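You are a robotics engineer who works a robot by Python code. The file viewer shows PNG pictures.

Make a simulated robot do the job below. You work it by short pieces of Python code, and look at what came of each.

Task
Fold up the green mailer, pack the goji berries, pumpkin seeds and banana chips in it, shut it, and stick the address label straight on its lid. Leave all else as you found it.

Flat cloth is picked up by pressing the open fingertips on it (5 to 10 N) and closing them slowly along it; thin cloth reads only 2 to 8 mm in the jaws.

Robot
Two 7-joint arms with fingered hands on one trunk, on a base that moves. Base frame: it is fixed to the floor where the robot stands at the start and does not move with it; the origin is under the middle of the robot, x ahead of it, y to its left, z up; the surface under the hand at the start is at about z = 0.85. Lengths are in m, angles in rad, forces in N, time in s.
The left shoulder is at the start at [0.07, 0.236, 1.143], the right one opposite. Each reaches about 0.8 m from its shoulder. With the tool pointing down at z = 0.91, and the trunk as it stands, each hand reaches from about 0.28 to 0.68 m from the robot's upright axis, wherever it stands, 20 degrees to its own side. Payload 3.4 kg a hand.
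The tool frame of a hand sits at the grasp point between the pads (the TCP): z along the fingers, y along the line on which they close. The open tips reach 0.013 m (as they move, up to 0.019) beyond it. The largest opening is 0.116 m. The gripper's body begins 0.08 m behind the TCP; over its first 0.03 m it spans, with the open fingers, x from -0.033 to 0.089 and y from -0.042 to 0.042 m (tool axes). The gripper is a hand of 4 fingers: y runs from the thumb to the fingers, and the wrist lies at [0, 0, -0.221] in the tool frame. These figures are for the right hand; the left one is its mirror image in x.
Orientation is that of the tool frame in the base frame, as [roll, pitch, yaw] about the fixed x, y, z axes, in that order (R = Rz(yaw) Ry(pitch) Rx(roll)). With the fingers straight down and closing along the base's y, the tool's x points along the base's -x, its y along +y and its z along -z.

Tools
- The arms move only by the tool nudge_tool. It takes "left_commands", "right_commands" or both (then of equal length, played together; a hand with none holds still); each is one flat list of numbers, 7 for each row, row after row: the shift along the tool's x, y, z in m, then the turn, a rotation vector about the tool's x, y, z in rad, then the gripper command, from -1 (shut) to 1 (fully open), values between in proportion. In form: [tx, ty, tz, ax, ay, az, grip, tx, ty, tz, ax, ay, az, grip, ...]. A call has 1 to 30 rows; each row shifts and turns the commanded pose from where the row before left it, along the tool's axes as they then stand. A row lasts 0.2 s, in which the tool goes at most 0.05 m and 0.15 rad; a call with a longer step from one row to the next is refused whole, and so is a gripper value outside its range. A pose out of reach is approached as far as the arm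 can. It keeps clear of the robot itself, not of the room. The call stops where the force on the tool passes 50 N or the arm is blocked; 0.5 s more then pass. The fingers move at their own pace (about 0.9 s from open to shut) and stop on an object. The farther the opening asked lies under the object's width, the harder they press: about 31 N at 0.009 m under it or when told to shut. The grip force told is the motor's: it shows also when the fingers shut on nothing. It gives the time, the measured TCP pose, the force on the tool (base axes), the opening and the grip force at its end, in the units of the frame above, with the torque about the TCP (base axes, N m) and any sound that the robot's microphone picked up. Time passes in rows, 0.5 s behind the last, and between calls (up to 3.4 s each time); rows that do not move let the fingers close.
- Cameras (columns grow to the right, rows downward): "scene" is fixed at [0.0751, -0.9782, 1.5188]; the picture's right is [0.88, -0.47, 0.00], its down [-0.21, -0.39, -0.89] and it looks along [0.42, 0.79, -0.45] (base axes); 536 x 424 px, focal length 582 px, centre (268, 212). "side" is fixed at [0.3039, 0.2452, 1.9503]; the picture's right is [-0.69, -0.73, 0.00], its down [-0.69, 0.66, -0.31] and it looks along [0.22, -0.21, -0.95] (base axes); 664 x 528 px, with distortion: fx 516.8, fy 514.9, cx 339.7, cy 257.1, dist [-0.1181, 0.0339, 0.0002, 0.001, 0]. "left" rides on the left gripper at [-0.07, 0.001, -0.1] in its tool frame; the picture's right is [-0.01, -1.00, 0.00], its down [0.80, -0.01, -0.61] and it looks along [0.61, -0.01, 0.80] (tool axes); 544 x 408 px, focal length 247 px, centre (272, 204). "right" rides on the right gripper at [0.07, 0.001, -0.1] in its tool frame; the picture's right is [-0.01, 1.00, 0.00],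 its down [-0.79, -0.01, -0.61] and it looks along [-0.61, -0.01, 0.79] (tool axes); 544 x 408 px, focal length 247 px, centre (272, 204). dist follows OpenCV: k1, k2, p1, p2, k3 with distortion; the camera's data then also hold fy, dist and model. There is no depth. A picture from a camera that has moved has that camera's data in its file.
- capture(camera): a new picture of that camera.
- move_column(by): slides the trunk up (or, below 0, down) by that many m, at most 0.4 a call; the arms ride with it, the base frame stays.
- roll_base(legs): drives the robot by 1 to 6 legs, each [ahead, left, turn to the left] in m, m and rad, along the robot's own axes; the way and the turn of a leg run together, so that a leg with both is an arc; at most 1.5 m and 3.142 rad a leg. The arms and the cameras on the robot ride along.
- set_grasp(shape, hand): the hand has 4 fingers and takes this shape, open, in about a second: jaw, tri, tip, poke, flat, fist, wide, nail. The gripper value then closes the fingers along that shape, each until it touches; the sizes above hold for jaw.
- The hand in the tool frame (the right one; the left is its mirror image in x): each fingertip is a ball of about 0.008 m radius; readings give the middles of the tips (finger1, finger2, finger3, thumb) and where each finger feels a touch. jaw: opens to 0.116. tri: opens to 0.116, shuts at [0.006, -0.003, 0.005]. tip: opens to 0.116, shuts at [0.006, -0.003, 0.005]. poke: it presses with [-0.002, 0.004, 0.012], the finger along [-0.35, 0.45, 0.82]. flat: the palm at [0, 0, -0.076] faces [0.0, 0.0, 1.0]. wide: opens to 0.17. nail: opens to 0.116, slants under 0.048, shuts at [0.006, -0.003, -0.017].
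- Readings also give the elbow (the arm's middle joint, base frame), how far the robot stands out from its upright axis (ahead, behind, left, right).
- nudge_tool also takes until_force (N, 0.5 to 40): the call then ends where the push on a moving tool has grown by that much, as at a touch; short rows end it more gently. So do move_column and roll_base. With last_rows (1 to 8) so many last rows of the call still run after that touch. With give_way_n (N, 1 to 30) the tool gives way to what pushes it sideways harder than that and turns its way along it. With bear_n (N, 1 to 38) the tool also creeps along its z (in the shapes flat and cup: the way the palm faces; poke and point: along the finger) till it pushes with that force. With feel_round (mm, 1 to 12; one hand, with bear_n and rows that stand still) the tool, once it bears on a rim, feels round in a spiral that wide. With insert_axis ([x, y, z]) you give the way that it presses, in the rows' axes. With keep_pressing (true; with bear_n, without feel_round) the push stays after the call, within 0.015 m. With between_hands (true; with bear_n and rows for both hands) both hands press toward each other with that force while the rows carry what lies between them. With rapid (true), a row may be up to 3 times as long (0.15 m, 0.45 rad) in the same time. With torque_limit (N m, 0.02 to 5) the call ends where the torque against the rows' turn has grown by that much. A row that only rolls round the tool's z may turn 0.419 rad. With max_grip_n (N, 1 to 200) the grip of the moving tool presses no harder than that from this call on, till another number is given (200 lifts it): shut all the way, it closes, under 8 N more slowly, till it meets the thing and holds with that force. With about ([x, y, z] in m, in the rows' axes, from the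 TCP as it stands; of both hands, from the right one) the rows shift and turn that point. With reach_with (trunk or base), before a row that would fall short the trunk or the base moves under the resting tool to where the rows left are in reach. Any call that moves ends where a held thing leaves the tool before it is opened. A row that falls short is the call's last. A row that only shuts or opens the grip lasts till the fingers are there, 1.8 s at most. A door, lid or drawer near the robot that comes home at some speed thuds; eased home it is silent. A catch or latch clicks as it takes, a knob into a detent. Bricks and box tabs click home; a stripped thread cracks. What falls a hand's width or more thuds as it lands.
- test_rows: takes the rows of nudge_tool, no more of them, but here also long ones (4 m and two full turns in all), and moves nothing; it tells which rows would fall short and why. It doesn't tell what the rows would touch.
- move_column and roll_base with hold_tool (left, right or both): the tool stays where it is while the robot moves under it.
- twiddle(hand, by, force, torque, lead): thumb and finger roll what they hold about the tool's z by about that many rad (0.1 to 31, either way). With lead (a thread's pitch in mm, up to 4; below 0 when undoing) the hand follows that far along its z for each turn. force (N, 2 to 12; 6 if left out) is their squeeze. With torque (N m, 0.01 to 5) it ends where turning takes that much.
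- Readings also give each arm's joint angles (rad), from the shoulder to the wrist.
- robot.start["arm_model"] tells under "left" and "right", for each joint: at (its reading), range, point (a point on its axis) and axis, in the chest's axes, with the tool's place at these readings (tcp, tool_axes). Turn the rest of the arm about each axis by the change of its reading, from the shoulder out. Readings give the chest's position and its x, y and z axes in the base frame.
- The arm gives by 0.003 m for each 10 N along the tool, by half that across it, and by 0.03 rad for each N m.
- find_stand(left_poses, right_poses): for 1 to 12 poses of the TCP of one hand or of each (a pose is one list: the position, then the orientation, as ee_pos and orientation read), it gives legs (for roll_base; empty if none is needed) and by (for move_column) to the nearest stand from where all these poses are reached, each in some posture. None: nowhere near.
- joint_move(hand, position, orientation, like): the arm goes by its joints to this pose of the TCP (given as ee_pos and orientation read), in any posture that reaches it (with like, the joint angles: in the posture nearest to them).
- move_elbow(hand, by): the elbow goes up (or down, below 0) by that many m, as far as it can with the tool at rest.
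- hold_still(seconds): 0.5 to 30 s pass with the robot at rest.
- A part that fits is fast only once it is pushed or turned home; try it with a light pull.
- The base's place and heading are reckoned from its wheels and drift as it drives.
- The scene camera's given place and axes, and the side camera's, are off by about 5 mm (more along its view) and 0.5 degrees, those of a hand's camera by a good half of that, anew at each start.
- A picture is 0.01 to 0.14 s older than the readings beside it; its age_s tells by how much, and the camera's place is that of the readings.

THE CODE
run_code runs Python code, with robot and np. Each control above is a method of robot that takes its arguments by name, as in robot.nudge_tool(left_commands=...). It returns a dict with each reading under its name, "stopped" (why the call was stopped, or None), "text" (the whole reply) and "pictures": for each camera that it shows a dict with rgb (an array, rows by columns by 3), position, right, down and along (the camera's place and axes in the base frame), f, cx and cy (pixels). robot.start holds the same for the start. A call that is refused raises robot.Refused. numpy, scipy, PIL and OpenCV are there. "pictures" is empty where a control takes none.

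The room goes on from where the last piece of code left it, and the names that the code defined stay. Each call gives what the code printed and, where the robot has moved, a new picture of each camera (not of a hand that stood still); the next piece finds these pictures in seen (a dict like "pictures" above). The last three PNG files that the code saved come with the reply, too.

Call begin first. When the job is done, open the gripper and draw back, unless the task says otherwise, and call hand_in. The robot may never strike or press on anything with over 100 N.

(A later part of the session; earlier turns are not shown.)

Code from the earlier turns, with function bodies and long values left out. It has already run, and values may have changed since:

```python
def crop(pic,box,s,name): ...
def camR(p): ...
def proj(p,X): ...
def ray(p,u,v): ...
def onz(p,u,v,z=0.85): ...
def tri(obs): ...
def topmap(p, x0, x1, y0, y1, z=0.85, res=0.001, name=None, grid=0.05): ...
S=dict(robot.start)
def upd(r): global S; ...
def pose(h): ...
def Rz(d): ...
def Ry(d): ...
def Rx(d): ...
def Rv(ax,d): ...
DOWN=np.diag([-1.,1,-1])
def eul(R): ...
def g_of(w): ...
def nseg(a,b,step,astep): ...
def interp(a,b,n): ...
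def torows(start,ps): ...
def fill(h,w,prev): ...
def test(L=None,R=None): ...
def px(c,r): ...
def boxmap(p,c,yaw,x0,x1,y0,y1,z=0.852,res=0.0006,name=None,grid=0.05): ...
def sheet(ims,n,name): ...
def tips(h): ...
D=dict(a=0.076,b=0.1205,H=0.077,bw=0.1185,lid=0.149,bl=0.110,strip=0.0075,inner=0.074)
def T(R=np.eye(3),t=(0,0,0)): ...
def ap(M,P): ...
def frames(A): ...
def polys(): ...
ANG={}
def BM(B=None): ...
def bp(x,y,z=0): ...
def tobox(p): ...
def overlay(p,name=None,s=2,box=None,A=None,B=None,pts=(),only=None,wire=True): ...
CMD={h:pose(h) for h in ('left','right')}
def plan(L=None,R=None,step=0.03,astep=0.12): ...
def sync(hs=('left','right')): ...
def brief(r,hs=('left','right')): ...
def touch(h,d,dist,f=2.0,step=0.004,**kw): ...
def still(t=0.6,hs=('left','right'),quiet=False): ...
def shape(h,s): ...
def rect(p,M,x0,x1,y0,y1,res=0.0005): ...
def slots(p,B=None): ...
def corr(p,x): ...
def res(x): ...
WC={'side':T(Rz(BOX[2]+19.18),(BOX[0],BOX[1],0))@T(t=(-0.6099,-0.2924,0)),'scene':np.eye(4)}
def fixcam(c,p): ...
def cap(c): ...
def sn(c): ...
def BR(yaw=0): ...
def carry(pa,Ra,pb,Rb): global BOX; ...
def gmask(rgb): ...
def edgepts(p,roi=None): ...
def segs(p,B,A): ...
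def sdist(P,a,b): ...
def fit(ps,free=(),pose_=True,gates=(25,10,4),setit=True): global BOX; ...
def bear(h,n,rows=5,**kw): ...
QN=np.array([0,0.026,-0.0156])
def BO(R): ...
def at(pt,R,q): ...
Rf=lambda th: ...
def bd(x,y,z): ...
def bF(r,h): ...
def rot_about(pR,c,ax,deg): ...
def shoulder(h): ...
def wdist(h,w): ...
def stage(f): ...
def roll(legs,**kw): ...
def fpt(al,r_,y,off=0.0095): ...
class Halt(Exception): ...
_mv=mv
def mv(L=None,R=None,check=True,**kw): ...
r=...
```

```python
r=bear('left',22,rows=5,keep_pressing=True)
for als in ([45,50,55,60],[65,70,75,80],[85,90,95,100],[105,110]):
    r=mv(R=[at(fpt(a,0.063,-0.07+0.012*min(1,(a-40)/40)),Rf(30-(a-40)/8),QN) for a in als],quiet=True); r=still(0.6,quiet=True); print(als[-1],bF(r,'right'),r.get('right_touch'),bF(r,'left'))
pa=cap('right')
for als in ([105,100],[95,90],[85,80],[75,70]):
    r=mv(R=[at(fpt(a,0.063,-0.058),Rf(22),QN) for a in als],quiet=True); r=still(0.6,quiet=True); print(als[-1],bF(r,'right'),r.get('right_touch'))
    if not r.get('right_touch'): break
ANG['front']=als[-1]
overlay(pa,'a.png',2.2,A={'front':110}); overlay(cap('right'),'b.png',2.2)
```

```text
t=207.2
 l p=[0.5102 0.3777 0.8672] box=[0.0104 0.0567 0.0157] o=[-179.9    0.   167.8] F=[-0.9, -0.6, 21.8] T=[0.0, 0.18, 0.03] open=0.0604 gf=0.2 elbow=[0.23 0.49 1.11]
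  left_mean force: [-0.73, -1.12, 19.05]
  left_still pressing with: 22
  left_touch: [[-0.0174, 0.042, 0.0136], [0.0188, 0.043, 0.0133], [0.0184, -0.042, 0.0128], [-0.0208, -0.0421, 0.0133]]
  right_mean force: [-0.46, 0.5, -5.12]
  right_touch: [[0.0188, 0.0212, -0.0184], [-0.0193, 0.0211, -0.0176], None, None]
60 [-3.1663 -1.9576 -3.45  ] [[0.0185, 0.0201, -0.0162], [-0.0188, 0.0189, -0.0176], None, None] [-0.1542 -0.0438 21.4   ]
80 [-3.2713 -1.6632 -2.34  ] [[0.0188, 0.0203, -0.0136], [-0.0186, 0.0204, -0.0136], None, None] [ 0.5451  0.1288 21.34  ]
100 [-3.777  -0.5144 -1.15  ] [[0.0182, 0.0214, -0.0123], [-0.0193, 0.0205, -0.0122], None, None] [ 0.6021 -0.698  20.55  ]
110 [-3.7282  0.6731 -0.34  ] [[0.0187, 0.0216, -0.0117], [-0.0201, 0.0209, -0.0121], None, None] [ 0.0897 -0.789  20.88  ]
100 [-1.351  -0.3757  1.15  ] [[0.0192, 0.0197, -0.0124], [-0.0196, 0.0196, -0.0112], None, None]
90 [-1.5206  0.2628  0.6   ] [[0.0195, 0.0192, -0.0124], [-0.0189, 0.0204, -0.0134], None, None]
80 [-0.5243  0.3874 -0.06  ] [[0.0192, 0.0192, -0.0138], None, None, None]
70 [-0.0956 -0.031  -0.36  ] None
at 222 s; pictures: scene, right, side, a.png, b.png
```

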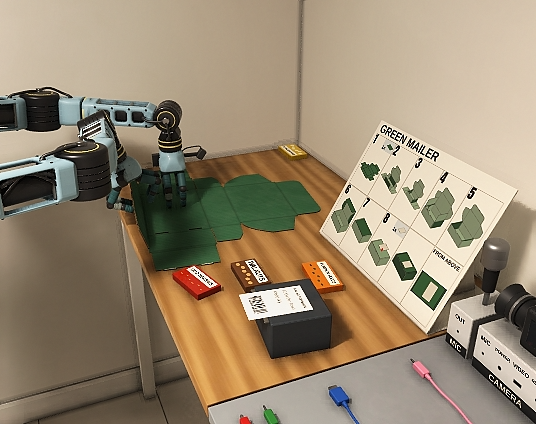

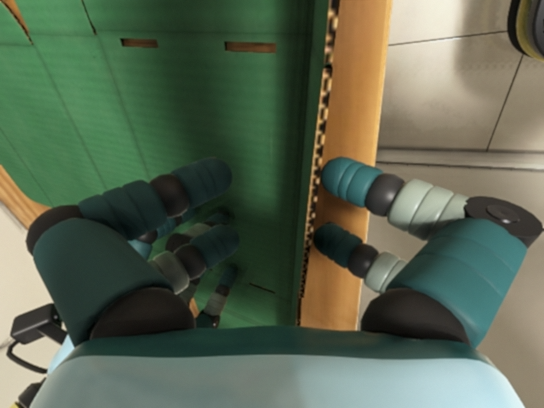

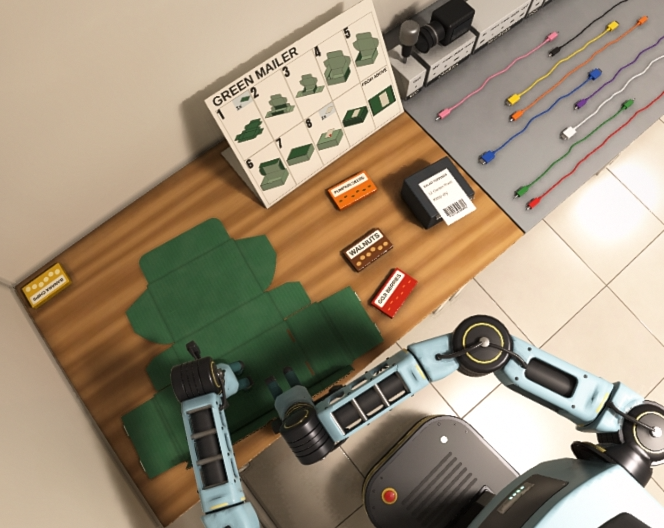

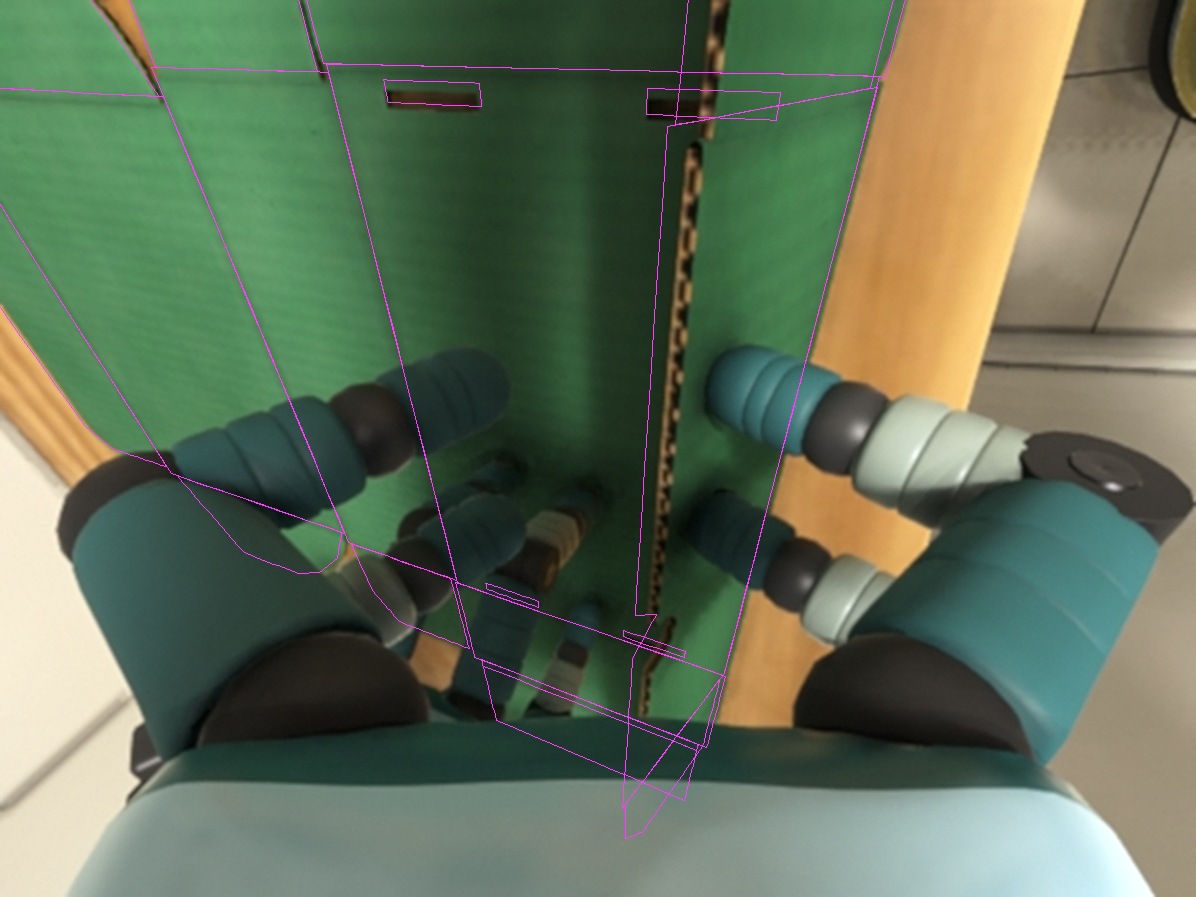

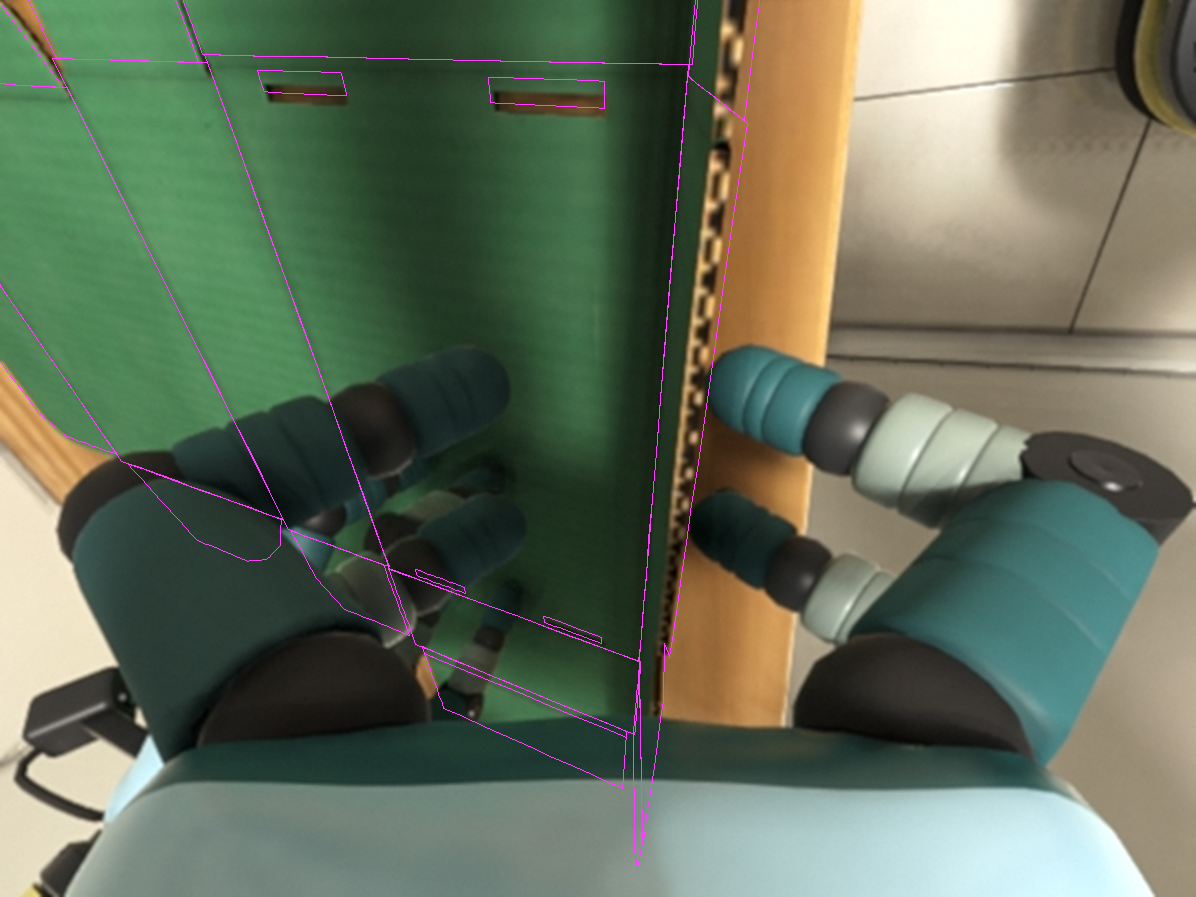

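```python
sync(['left'])
r=mv(L=[(bp(0.012,0.06,0.025),BR(0)),(bp(0.038,0.065,0.025),BR(0)),(bp(0.038,0.065,0.018),BR(0))],quiet=True)
r=bear('left',22,rows=6,keep_pressing=True)
def angfrom(h,idx,hx,sgn):
    t=tobox(tips(h))[idx].mean(0); v=np.array([sgn*(t[0]-hx),t[2]]); return np.degrees(np.arctan2(v[1],v[0])+np.arcsin(0.0095/np.linalg.norm(v)))
def overfold_front(top,back=(115,105,98,92,86,80)):
    for als in (list(range(80,top-9,6)),[top-5,top]):
        r=mv(R=[at(fpt(a,0.063,-0.062),Rf(22-(a-80)/5),QN) for a in als],quiet=True); r=still(0.6,quiet=True); print(als[-1],round(angfrom('right',[0,1],-D['a'],-1),1),bF(r,'right'),r.get('right_touch'))
    for a in back:
        r=mv(R=[at(fpt(a,0.063,-0.062),Rf(22-(a-80)/5),QN)],quiet=True,step=0.01); r=still(0.5,quiet=True); print(a,round(angfrom('right',[0,1],-D['a'],-1),1),bF(r,'right'),r.get('right_touch'))
overfold_front(128)
ANG['front']=88
overlay(cap('right'),'b.png',2.2)
```

```text
t=225.4
 l p=[0.5399 0.3819 0.8665] box=[0.0385 0.0671 0.015 ] o=[-179.9    0.2  167.6] F=[1.8, 0.7, 22.6] T=[-0.26, 0.18, 0.06] open=0.0604 gf=0.1 elbow=[0.24 0.43 1.12]
  left_mean force: [-0.44, 1.32, 20.51]
  left_still pressing with: 22
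  left_touch: [None, [0.0184, 0.0404, 0.013], [0.0185, -0.0405, 0.0129], [-0.0152, -0.0421, 0.0132]]
  right_mean force: [-0.03, -0.09, -0.01]
116 116.4 [-3.8144  0.0812 -0.24  ] [[0.0197, 0.0213, -0.011], [-0.0181, 0.0217, -0.0111], None, None]
128 126.7 [-4.0664  0.9577  1.38  ] [[0.0186, 0.0248, -0.007], [-0.0177, 0.025, -0.0069], None, None]
115 114.6 [-1.476  0.293  1.29 ] [[0.0188, 0.0215, -0.0107], [-0.0195, 0.0209, -0.0108], None, None]
105 103.6 [-0.6262 -0.5558  0.42  ] [[0.0194, 0.0199, -0.0114], [-0.0193, 0.0201, -0.0119], None, None]
98 97.0 [-0.2265  0.2885  0.45  ] [[0.0187, 0.0198, -0.0117], None, None, None]
92 92.1 [-0.1946  0.3773  0.25  ] None
86 85.6 [-0.2451 -0.0021 -0.06  ] None
80 78.3 [ 0.1113 -0.3237 -0.35  ] None
at 238 s; pictures: scene, right, left, side, b.png
```

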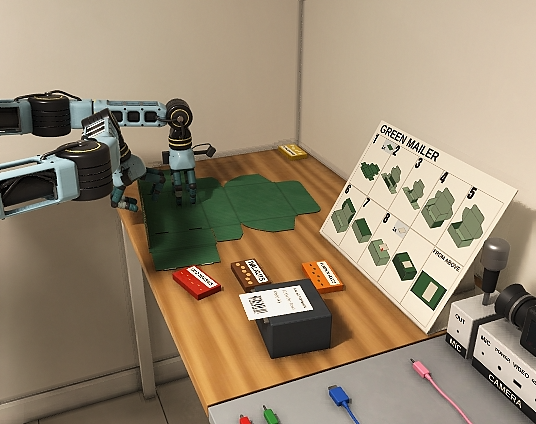

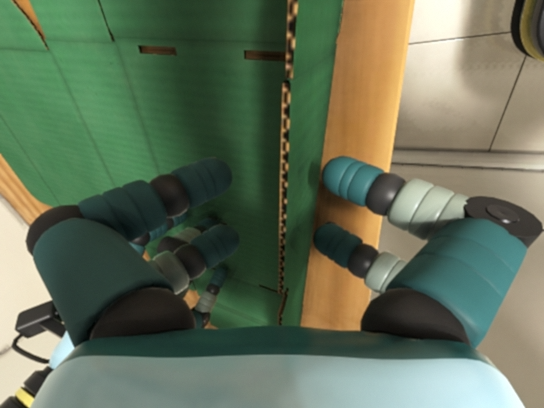

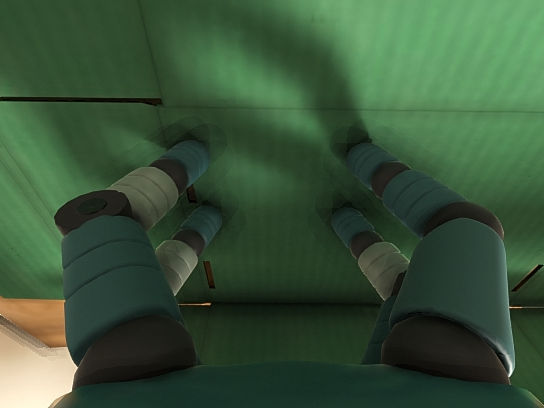

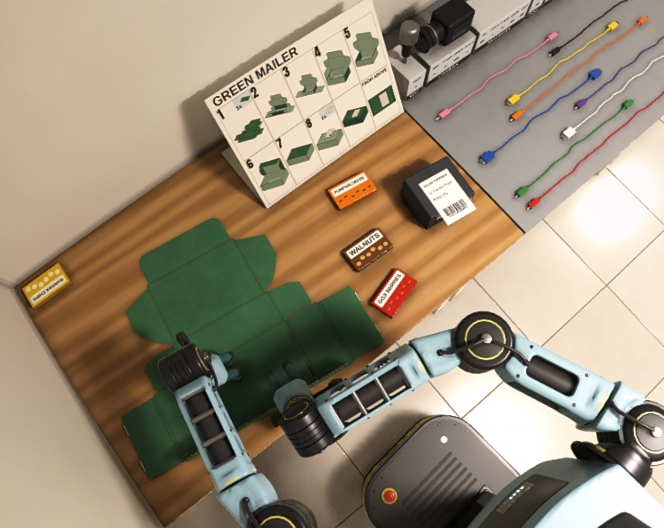

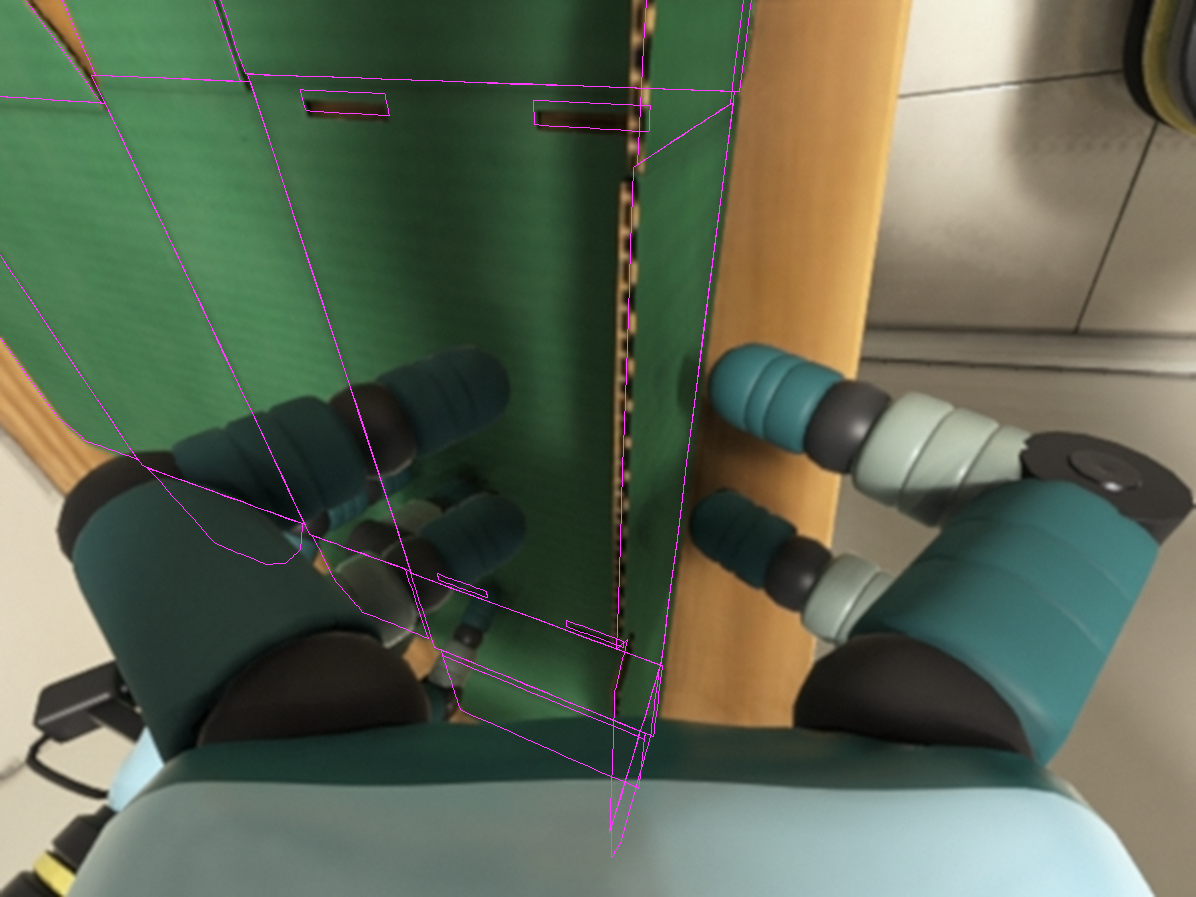

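```python
sync()
r=mv(R=[(CMD['right'][0]+[0,0,0.07],None),([0.36,0.02,1.02],Rz(120)@DOWN)],quiet=True)
r=mv(L=[(CMD['left'][0]+[0,0,0.11],None),([0.44,0.25,1.02],Rz(56)@DOWN)],quiet=True); print(S['stands out'],S['left_elbow'])
shape('right','jaw')
roll([[0.09,-0.09,0],[0,0,np.radians(22)]])
print(S['left_elbow'],S['left_ee_pos'],S['right_ee_pos'])
r=mv(L=[(bp(-0.03,0.06,0.17),BR(90))],R=[(bp(0.10,-0.25,0.17),BR(150))]); still(0.6,quiet=True)
pl=cap('left');pr=cap('right');ps=cap('side')
fit([pl],setit=False); fit([pr],setit=False); fit([ps],setit=False)
overlay(pl,'a.png',2.2); overlay(pr,'b.png',2.2)
```

```text
!! left off by 0.0097 m 0.8 deg [ 0.0005 -0.0002 -0.0097]
t=244.3
 l p=[0.4405 0.2498 1.0103] box=[-0.0305 -0.0831  0.1588] o=[-179.9    0.8 -123.9] F=[0.4, -0.3, -0.3] T=[-0.01, -0.01, 0.0] open=0.0612 gf=0.0 elbow=[0.23 0.47 1.17]
[0.614, 0.263, 0.364, 0.468] [0.2307, 0.4692, 1.1698]
robot [-0.0119, 0.079, 0.404] [0.614, 0.263, 0.363, 0.468] None
[0.1799, 0.4856, 1.1714] [0.4588, 0.3629, 1.01] [0.4766, 0.1193, 1.0182]
t=250.4
 l p=[0.47   0.3909 1.0214] box=[-0.0317  0.0611  0.1699] o=[ 179.7   -0.2 -102.3] F=[0.3, 0.5, 0.4] T=[-0.01, -0.03, 0.0] open=0.0612 gf=0.1 elbow=[0.19 0.48 1.18]
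 r p=[0.5309 0.0581 1.0229] box=[ 0.0985 -0.2512  0.1714] o=[180.   -0.1 -42.2] F=[-0.6, 0.3, -0.8] T=[0.02, 0.0, 0.02] open=0.1159 gf=0.1 elbow=[ 0.4  -0.21  1.16]
fit [  0.4884   0.3236 -11.5177] {} n [699] of [844] med 0.75
fit [  0.4849   0.3263 -11.7129] {} n [904] of [927] med 0.46
fit [  0.4887   0.3231 -12.1733] {} n [536] of [540] med 0.22
at 251 s; pictures: scene, right, left, side, a.png, b.png
```

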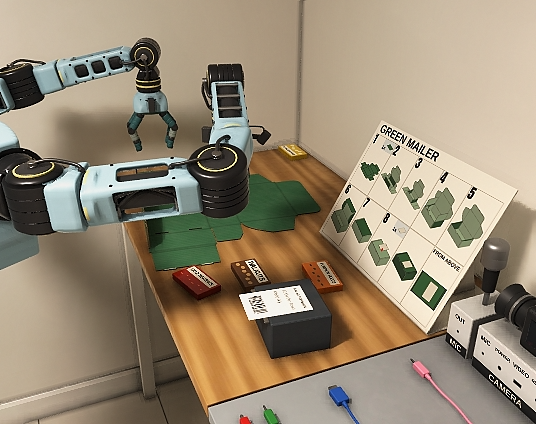

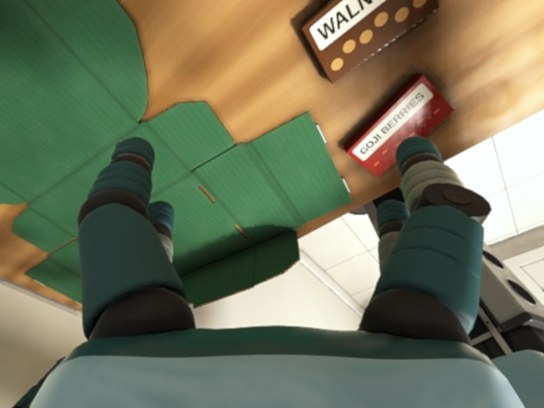

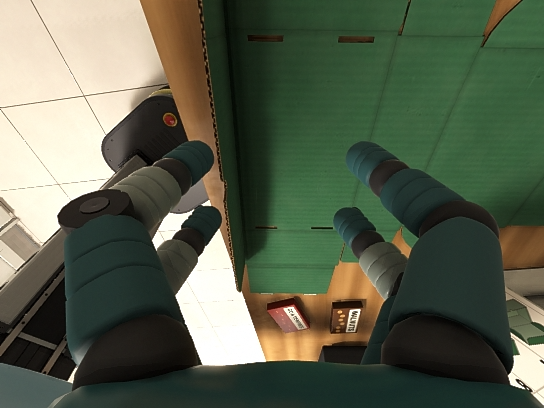

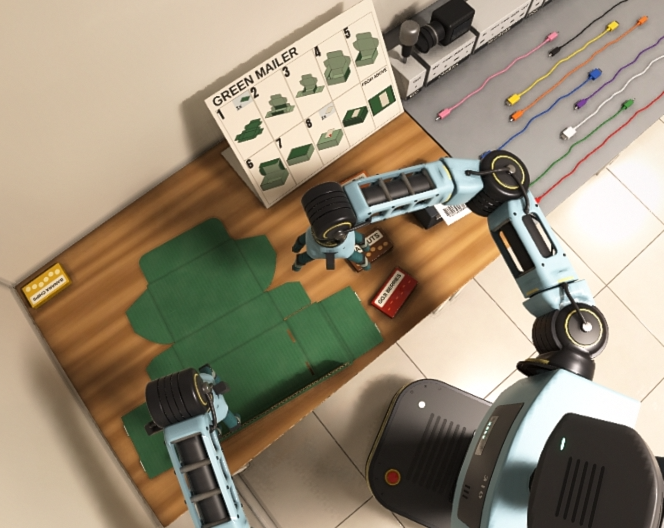

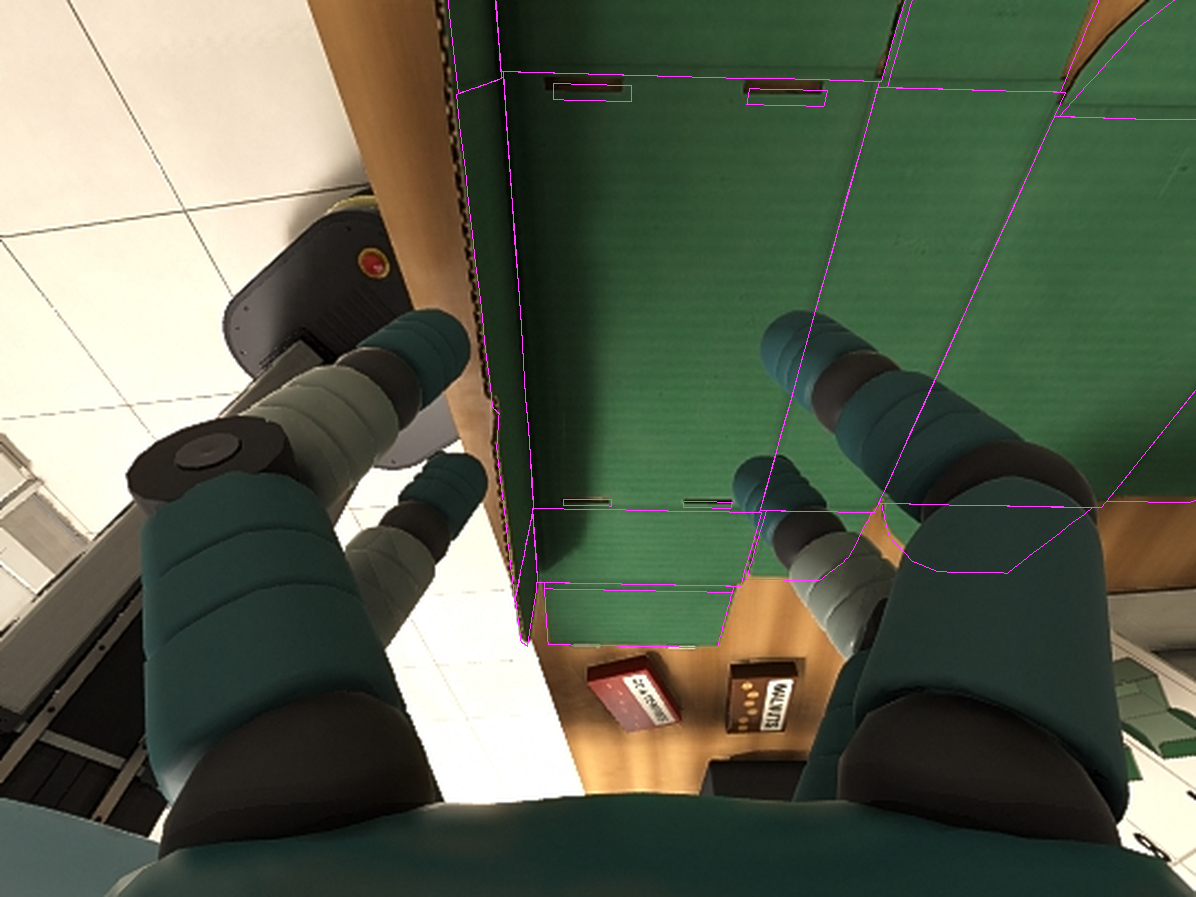

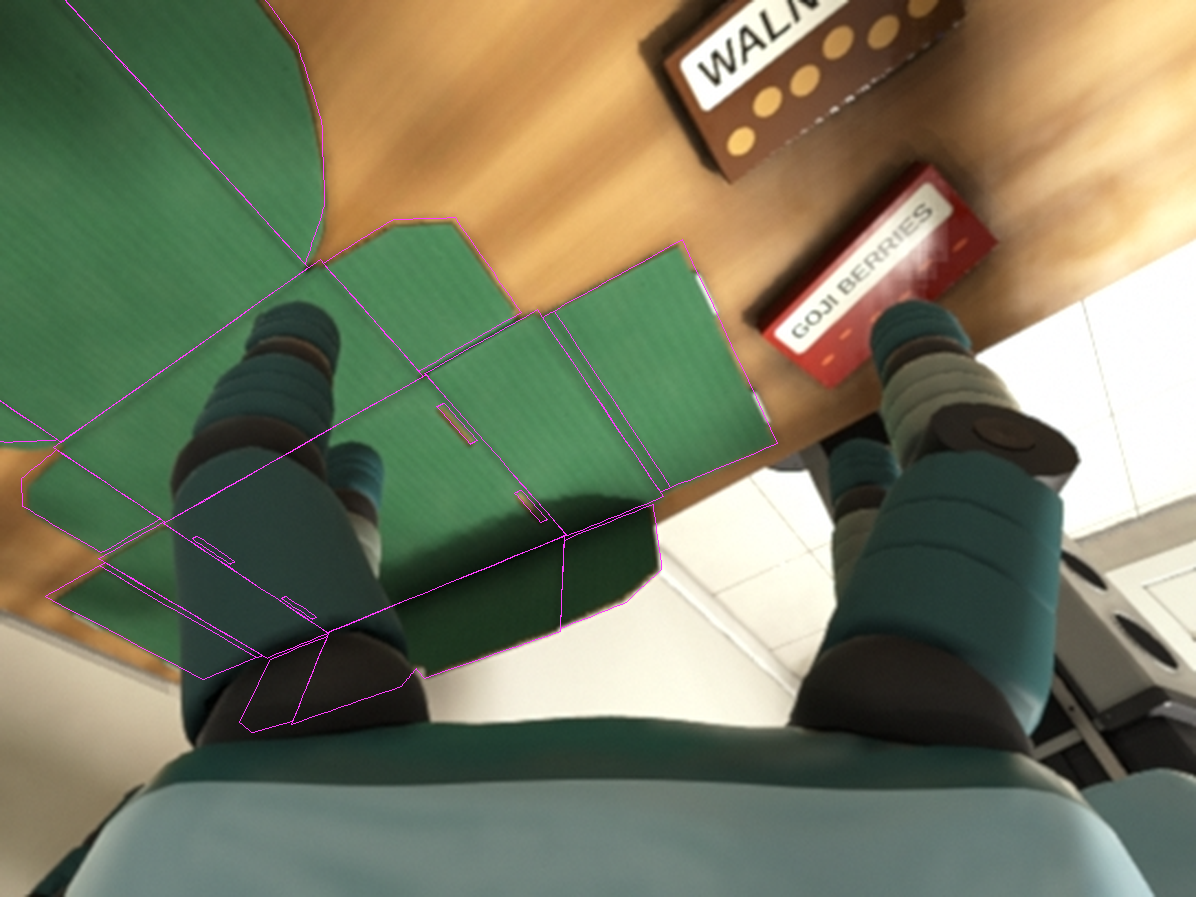

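```python
def recal(Bh,Bs):
    M=T(Rz(Bh[2]-Bs[2]),(Bh[0],Bh[1],0))@T(t=(-Bs[0],-Bs[1],0))
    for c in WC: WC[c]=M@WC[c]
BOX=[0.486,0.326,-11.7]; recal(BOX,[0.4887,0.3231,-12.17])
QJ=np.array([0,0,0.005])
GL=at(bp(-0.0775,0.05,0.052),BO(Rx(42)@Rz(90)@DOWN),QJ)
preL=(GL[0]+[0,0,0.06],GL[1])
hc=bp(-0.077,0,0)
test(L=[preL,GL]+[rot_about(GL,hc,bd(0,1,0),-a) for a in (10,20,30,38)])
def wingpose(al,be=0,tilt=15,rr=0.06,y=-0.128,lift=0):
    M=BM()@frames({'back':al,'lid':be})['lid']
    p=ap(M,[rr,y,0]); Rl=M[:3,:3]@Rx(90-tilt)@Rz(180)@DOWN
    return at(p+[0,0,lift],Rl,QJ)
test(R=[wingpose(20,0,20,y=-0.22,lift=0.03),wingpose(20,0,20,lift=0.02)]+[wingpose(a,0,15) for a in (40,60,80,100)]+[wingpose(128,-10,0)])
print([round(wdist('right',wingpose(a,0,15)),3) for a in (20,40,60,80,100,128)])
```

```text
every row is in reach
left fingertips at the last pose, as now bent (base frame): [[0.354, 0.421, 0.879], [0.363, 0.39, 0.859], [0.422, 0.378, 0.906], [0.412, 0.409, 0.926]]
every row is in reach
right fingertips at the last pose, as now bent (base frame): [[0.506, 0.19, 1.014], [0.524, 0.187, 0.981], [0.41, 0.209, 0.919], [0.393, 0.214, 0.953]]
[np.float64(0.495), np.float64(0.447), np.float64(0.399), np.float64(0.357), np.float64(0.329), np.float64(0.329)]
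at 251 s; pictures: scene, side
```

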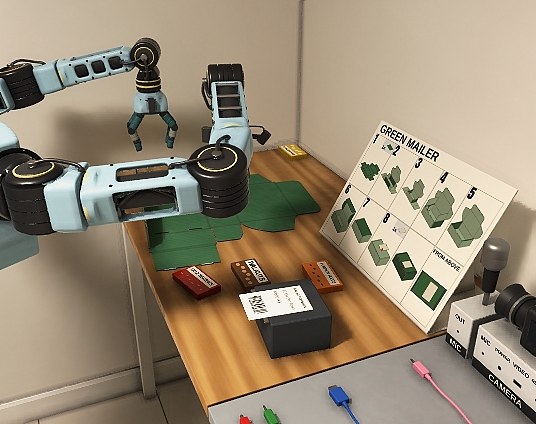

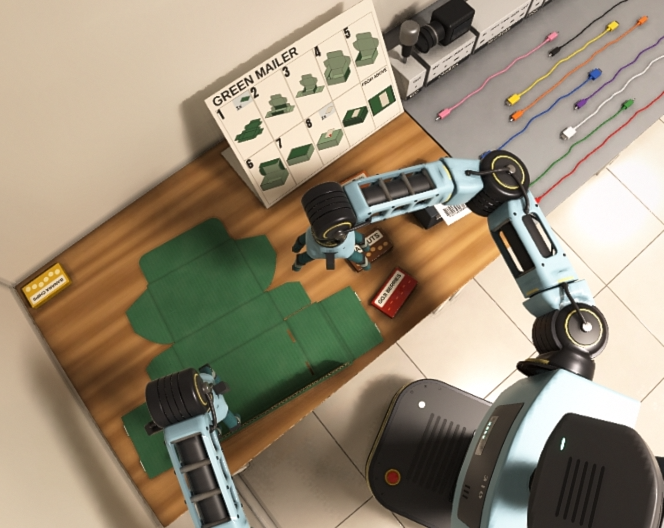

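```python
r=mv(L=[preL+(g_of(0.03),)],quiet=True); print(S['stands out'],S['left_elbow'])
r=mv(L=[GL],step=0.01,until_force=4)
if r.get('stopped'): raise Halt('x')
still(0.5,quiet=True); pa=cap('left')
r=mv(L=[(None,None,-1)]); r=still(0.5,['left'])
overlay(pa,'a.png',2.2)
```

```text
[0.573, 0.263, 0.333, 0.499] [0.1876, 0.461, 1.2133]
t=255.8
 l p=[0.4187 0.3884 0.9073] box=[-0.0786  0.0475  0.0558] o=[ 179.6   42.  -102. ] F=[0.4, 0.4, -0.1] T=[-0.03, 0.03, -0.01] open=0.0293 gf=0.1 elbow=[0.2  0.45 1.18]
t=258.1
 l p=[0.4188 0.3887 0.9069] box=[-0.0785  0.0478  0.0554] o=[ 179.6   42.  -102. ] F=[0.0, 0.5, 0.8] T=[-0.07, 0.0, -0.01] open=0.0000 gf=30.9 elbow=[0.2  0.45 1.18]
  left_mean force: [-0.03, 0.03, 0.06]
  left_touch: [[-0.019, 0.0035, 0.0035], [0.0182, 0.0024, 0.0043], [0.0191, -0.0005, 0.0041], [-0.0185, -0.0008, 0.0036]]
  right_mean force: [0.1, -0.02, 0.07]
t=258.6
 l p=[0.4188 0.3887 0.907 ] box=[-0.0785  0.0478  0.0555] o=[ 179.6   41.9 -101.9] F=[-0.1, -0.1, 0.5] T=[-0.04, 0.0, 0.01] open=0.0000 gf=30.6 elbow=[0.2  0.45 1.18]
  left_mean force: [0.28, -0.14, 0.08]
  left_touch: [[-0.0194, 0.0027, 0.0045], [0.0182, 0.0014, 0.004], [0.0187, -0.0006, 0.0042], [-0.0196, 0.0002, 0.0045]]
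  right_mean force: [0.2, -0.03, -0.24]
at 259 s; pictures: scene, left, side, a.png
```

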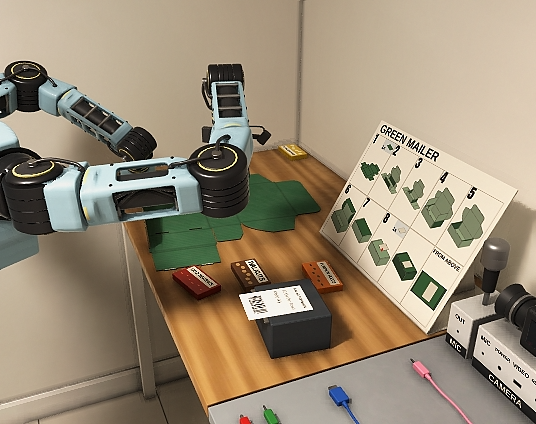

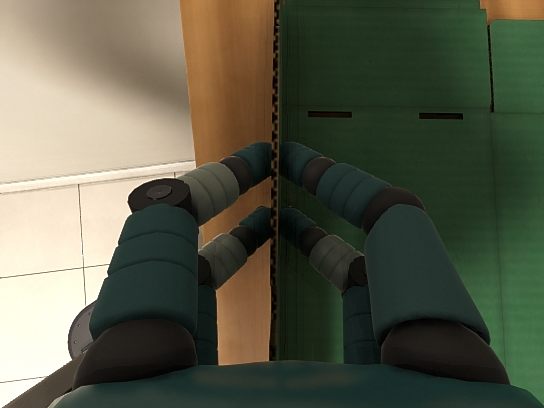

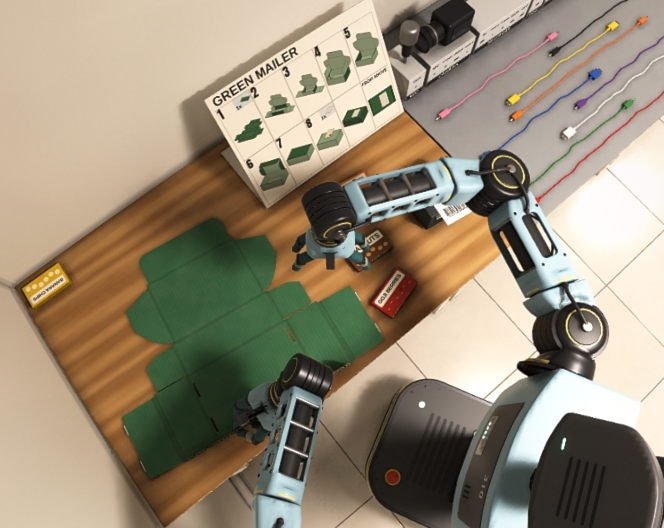

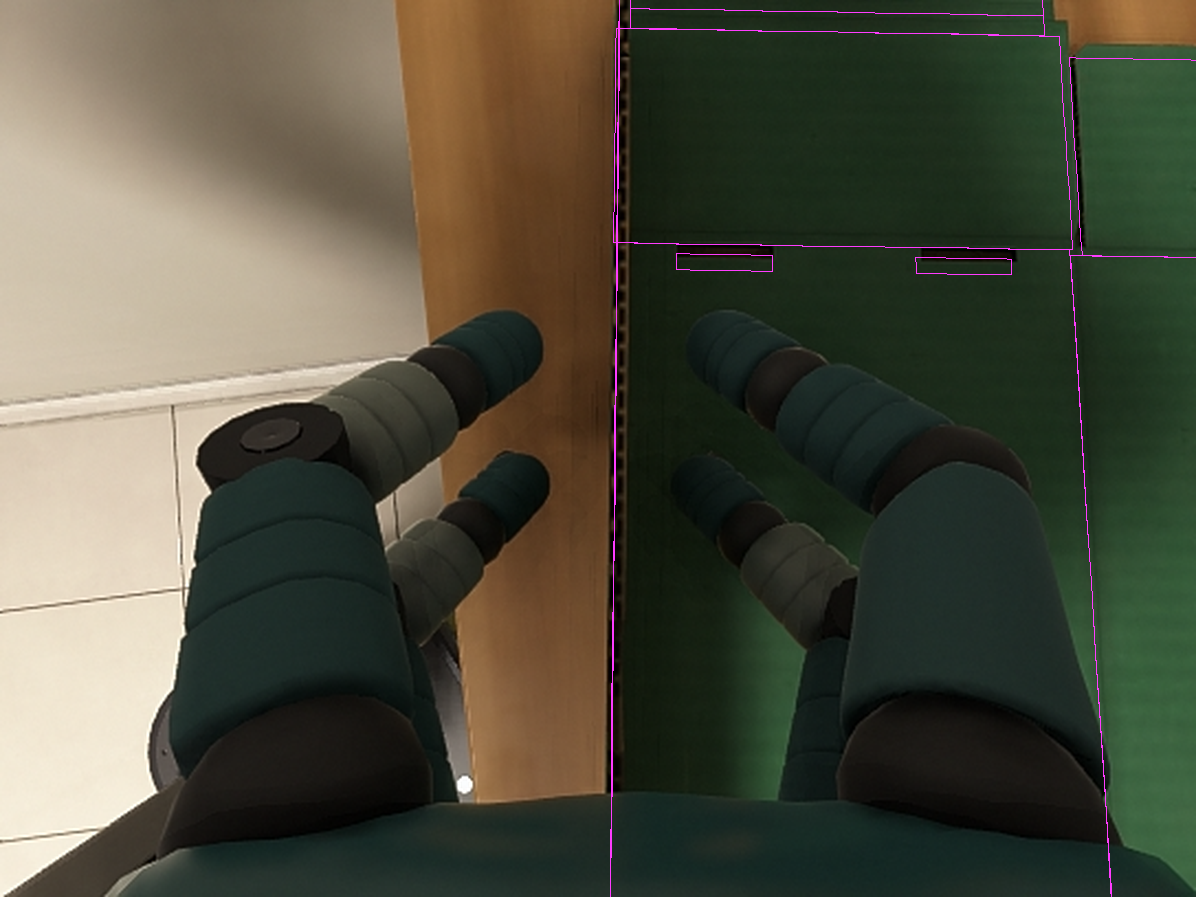

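```python
r=mv(R=[wingpose(0,0,28,y=-0.225,lift=0.10)+(g_of(0.035),)]); print(S['right_joint angles'])
for a0,a1 in ((0,15),(15,30)):
    r=mv(L=[rot_about(GL,hc,bd(0,1,0),-a) for a in np.arange(a0+2.5,a1+0.1,2.5)],quiet=True); r=still(0.5,['left'])
pr=cap('right'); ps=cap('scene')
overlay(pr,'a.png',2.2); overlay(ps,'b.png',4,box=(90,120,400,330))
```

```text
t=261.3
 r p=[0.6466 0.0573 0.9555] box=[ 0.2118 -0.2305  0.104 ] o=[-118.     0.1  -11.7] F=[0.4, 0.0, -0.4] T=[-0.02, -0.01, -0.02] open=0.0346 gf=0.0 elbow=[ 0.34 -0.29  1.08]
  left_touch: [[-0.0185, 0.003, 0.0034], [0.0181, 0.0012, 0.0034], [0.0189, -0.0007, 0.0042], [-0.0187, 0.0, 0.003]]
[0.962, 1.183, -1.037, 1.459, -0.833, 0.822, -1.169]
t=263.8
 l p=[0.4052 0.3911 0.9059] box=[-0.0923  0.0474  0.0544] o=[-160.7   40.3  -88.9] F=[0.7, -0.1, -0.4] T=[0.03, 0.07, -0.03] open=0.0000 gf=30.8 elbow=[0.18 0.49 1.19]
  left_mean force: [-0.17, -0.44, -0.19]
  left_touch: [[-0.0189, 0.0033, 0.004], [0.0179, 0.002, 0.0036], [0.0188, -0.0011, 0.004], [-0.0182, 0.0005, 0.0044]]
  right_mean force: [0.06, -0.41, 0.09]
t=266.0
 l p=[0.3918 0.3962 0.8985] box=[-0.1065  0.0496  0.047 ] o=[-142.8   35.4  -78. ] F=[-0.1, 0.9, 0.5] T=[0.05, 0.09, -0.07] open=0.0001 gf=30.7 elbow=[0.16 0.51 1.18]
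  left_mean force: [0.24, 0.02, 0.55]
  left_touch: [[-0.0195, 0.0026, 0.0033], [0.0176, 0.0018, 0.0037], [0.0196, -0.0012, 0.0044], [-0.0191, -0.0001, 0.0032]]
  right_mean force: [0.19, 0.17, 0.23]
at 266 s; pictures: scene, right, left, side, a.png, b.png
```

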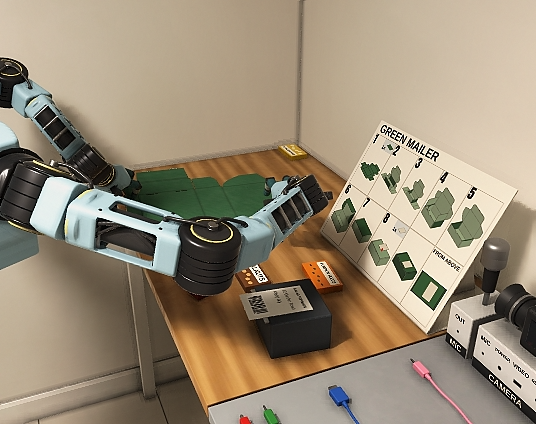

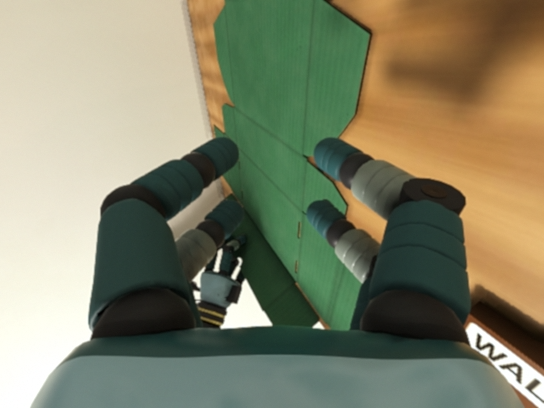

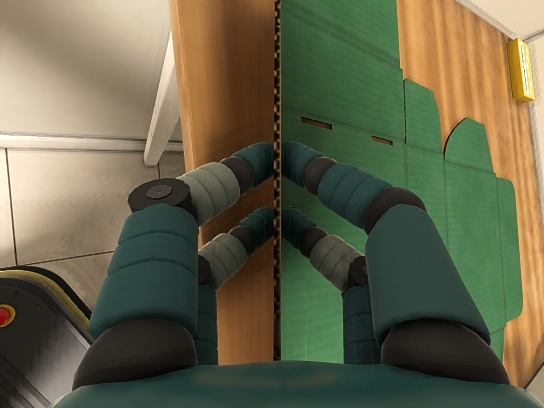

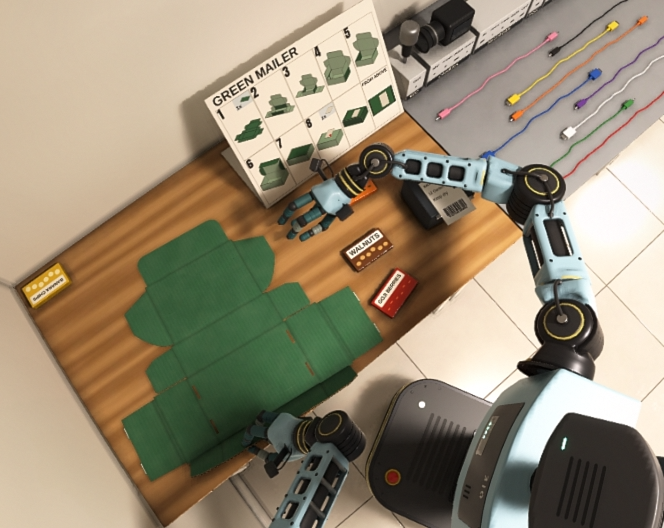

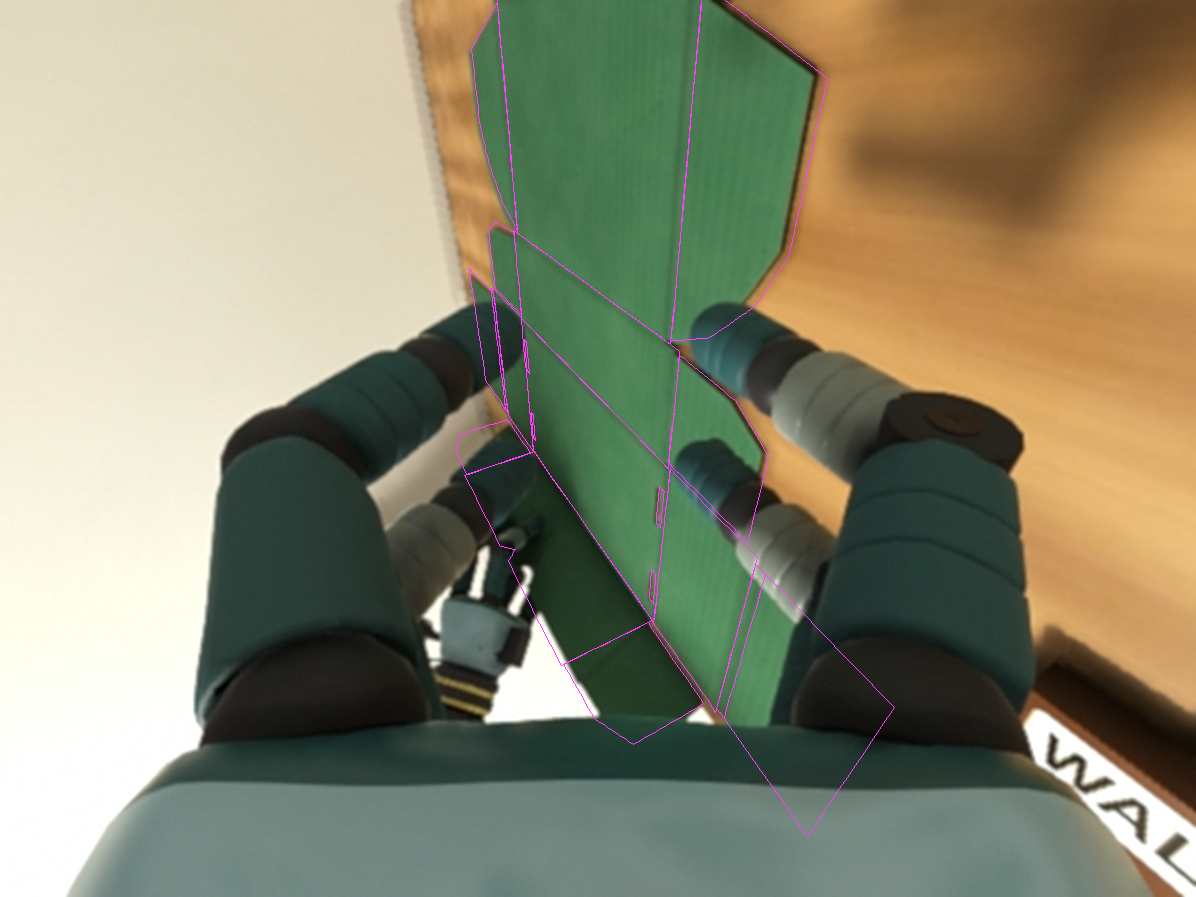

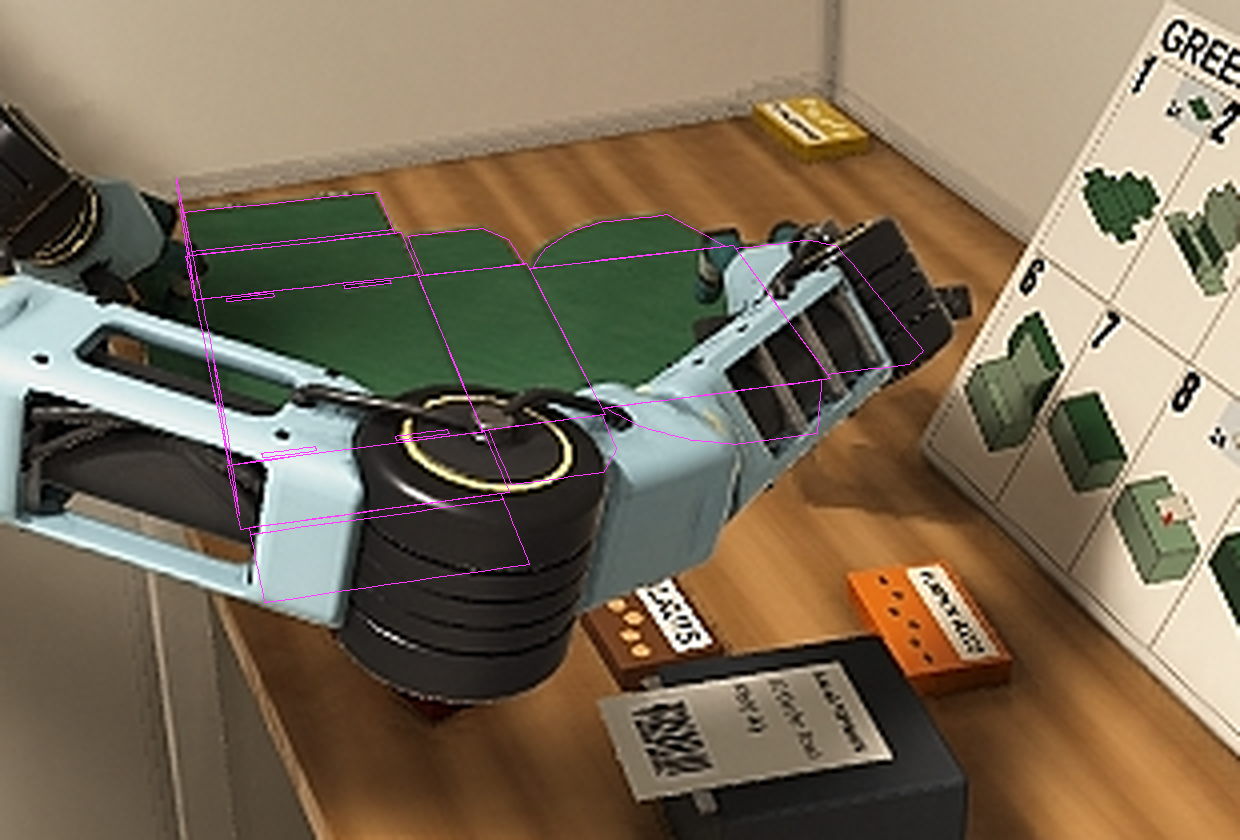

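```python
def liftpose(h,op=22):
    phi=np.degrees(np.arcsin(h/0.449)); p,R=rot_about(GL,hc,bd(0,1,0),-(op-phi))
    return (p+bd(0.449*(1-np.cos(np.radians(phi))),0,h),R)
r=mv(L=[liftpose(h) for h in np.arange(0,0.171,0.01)],quiet=True); r=still(0.6,['left']); print(S['stands out'])
pr=cap('right'); ps=cap('scene')
crop(pr,(0,0,544,408),2.2,'a.png'); crop(ps,(90,100,400,330),4,'b.png')
```

```text
t=271.1
 l p=[0.4526 0.3808 1.0779] box=[-0.0438  0.0469  0.2264] o=[ 179.7   42.2 -101.9] F=[-0.1, -0.2, -0.7] T=[-0.01, 0.02, -0.02] open=0.0001 gf=30.9 elbow=[0.18 0.42 1.28]
  left_mean force: [-0.21, -0.43, -0.46]
  left_touch: [[-0.0187, 0.0024, 0.0027], [0.0189, 0.0011, 0.0048], [0.0184, -0.0014, 0.004], [-0.0199, -0.0009, 0.0041]]
  right_mean force: [-0.2, 0.11, -0.03]
[0.635, 0.263, 0.304, 0.547]
at 271 s; pictures: scene, left, side, a.png, b.png
```

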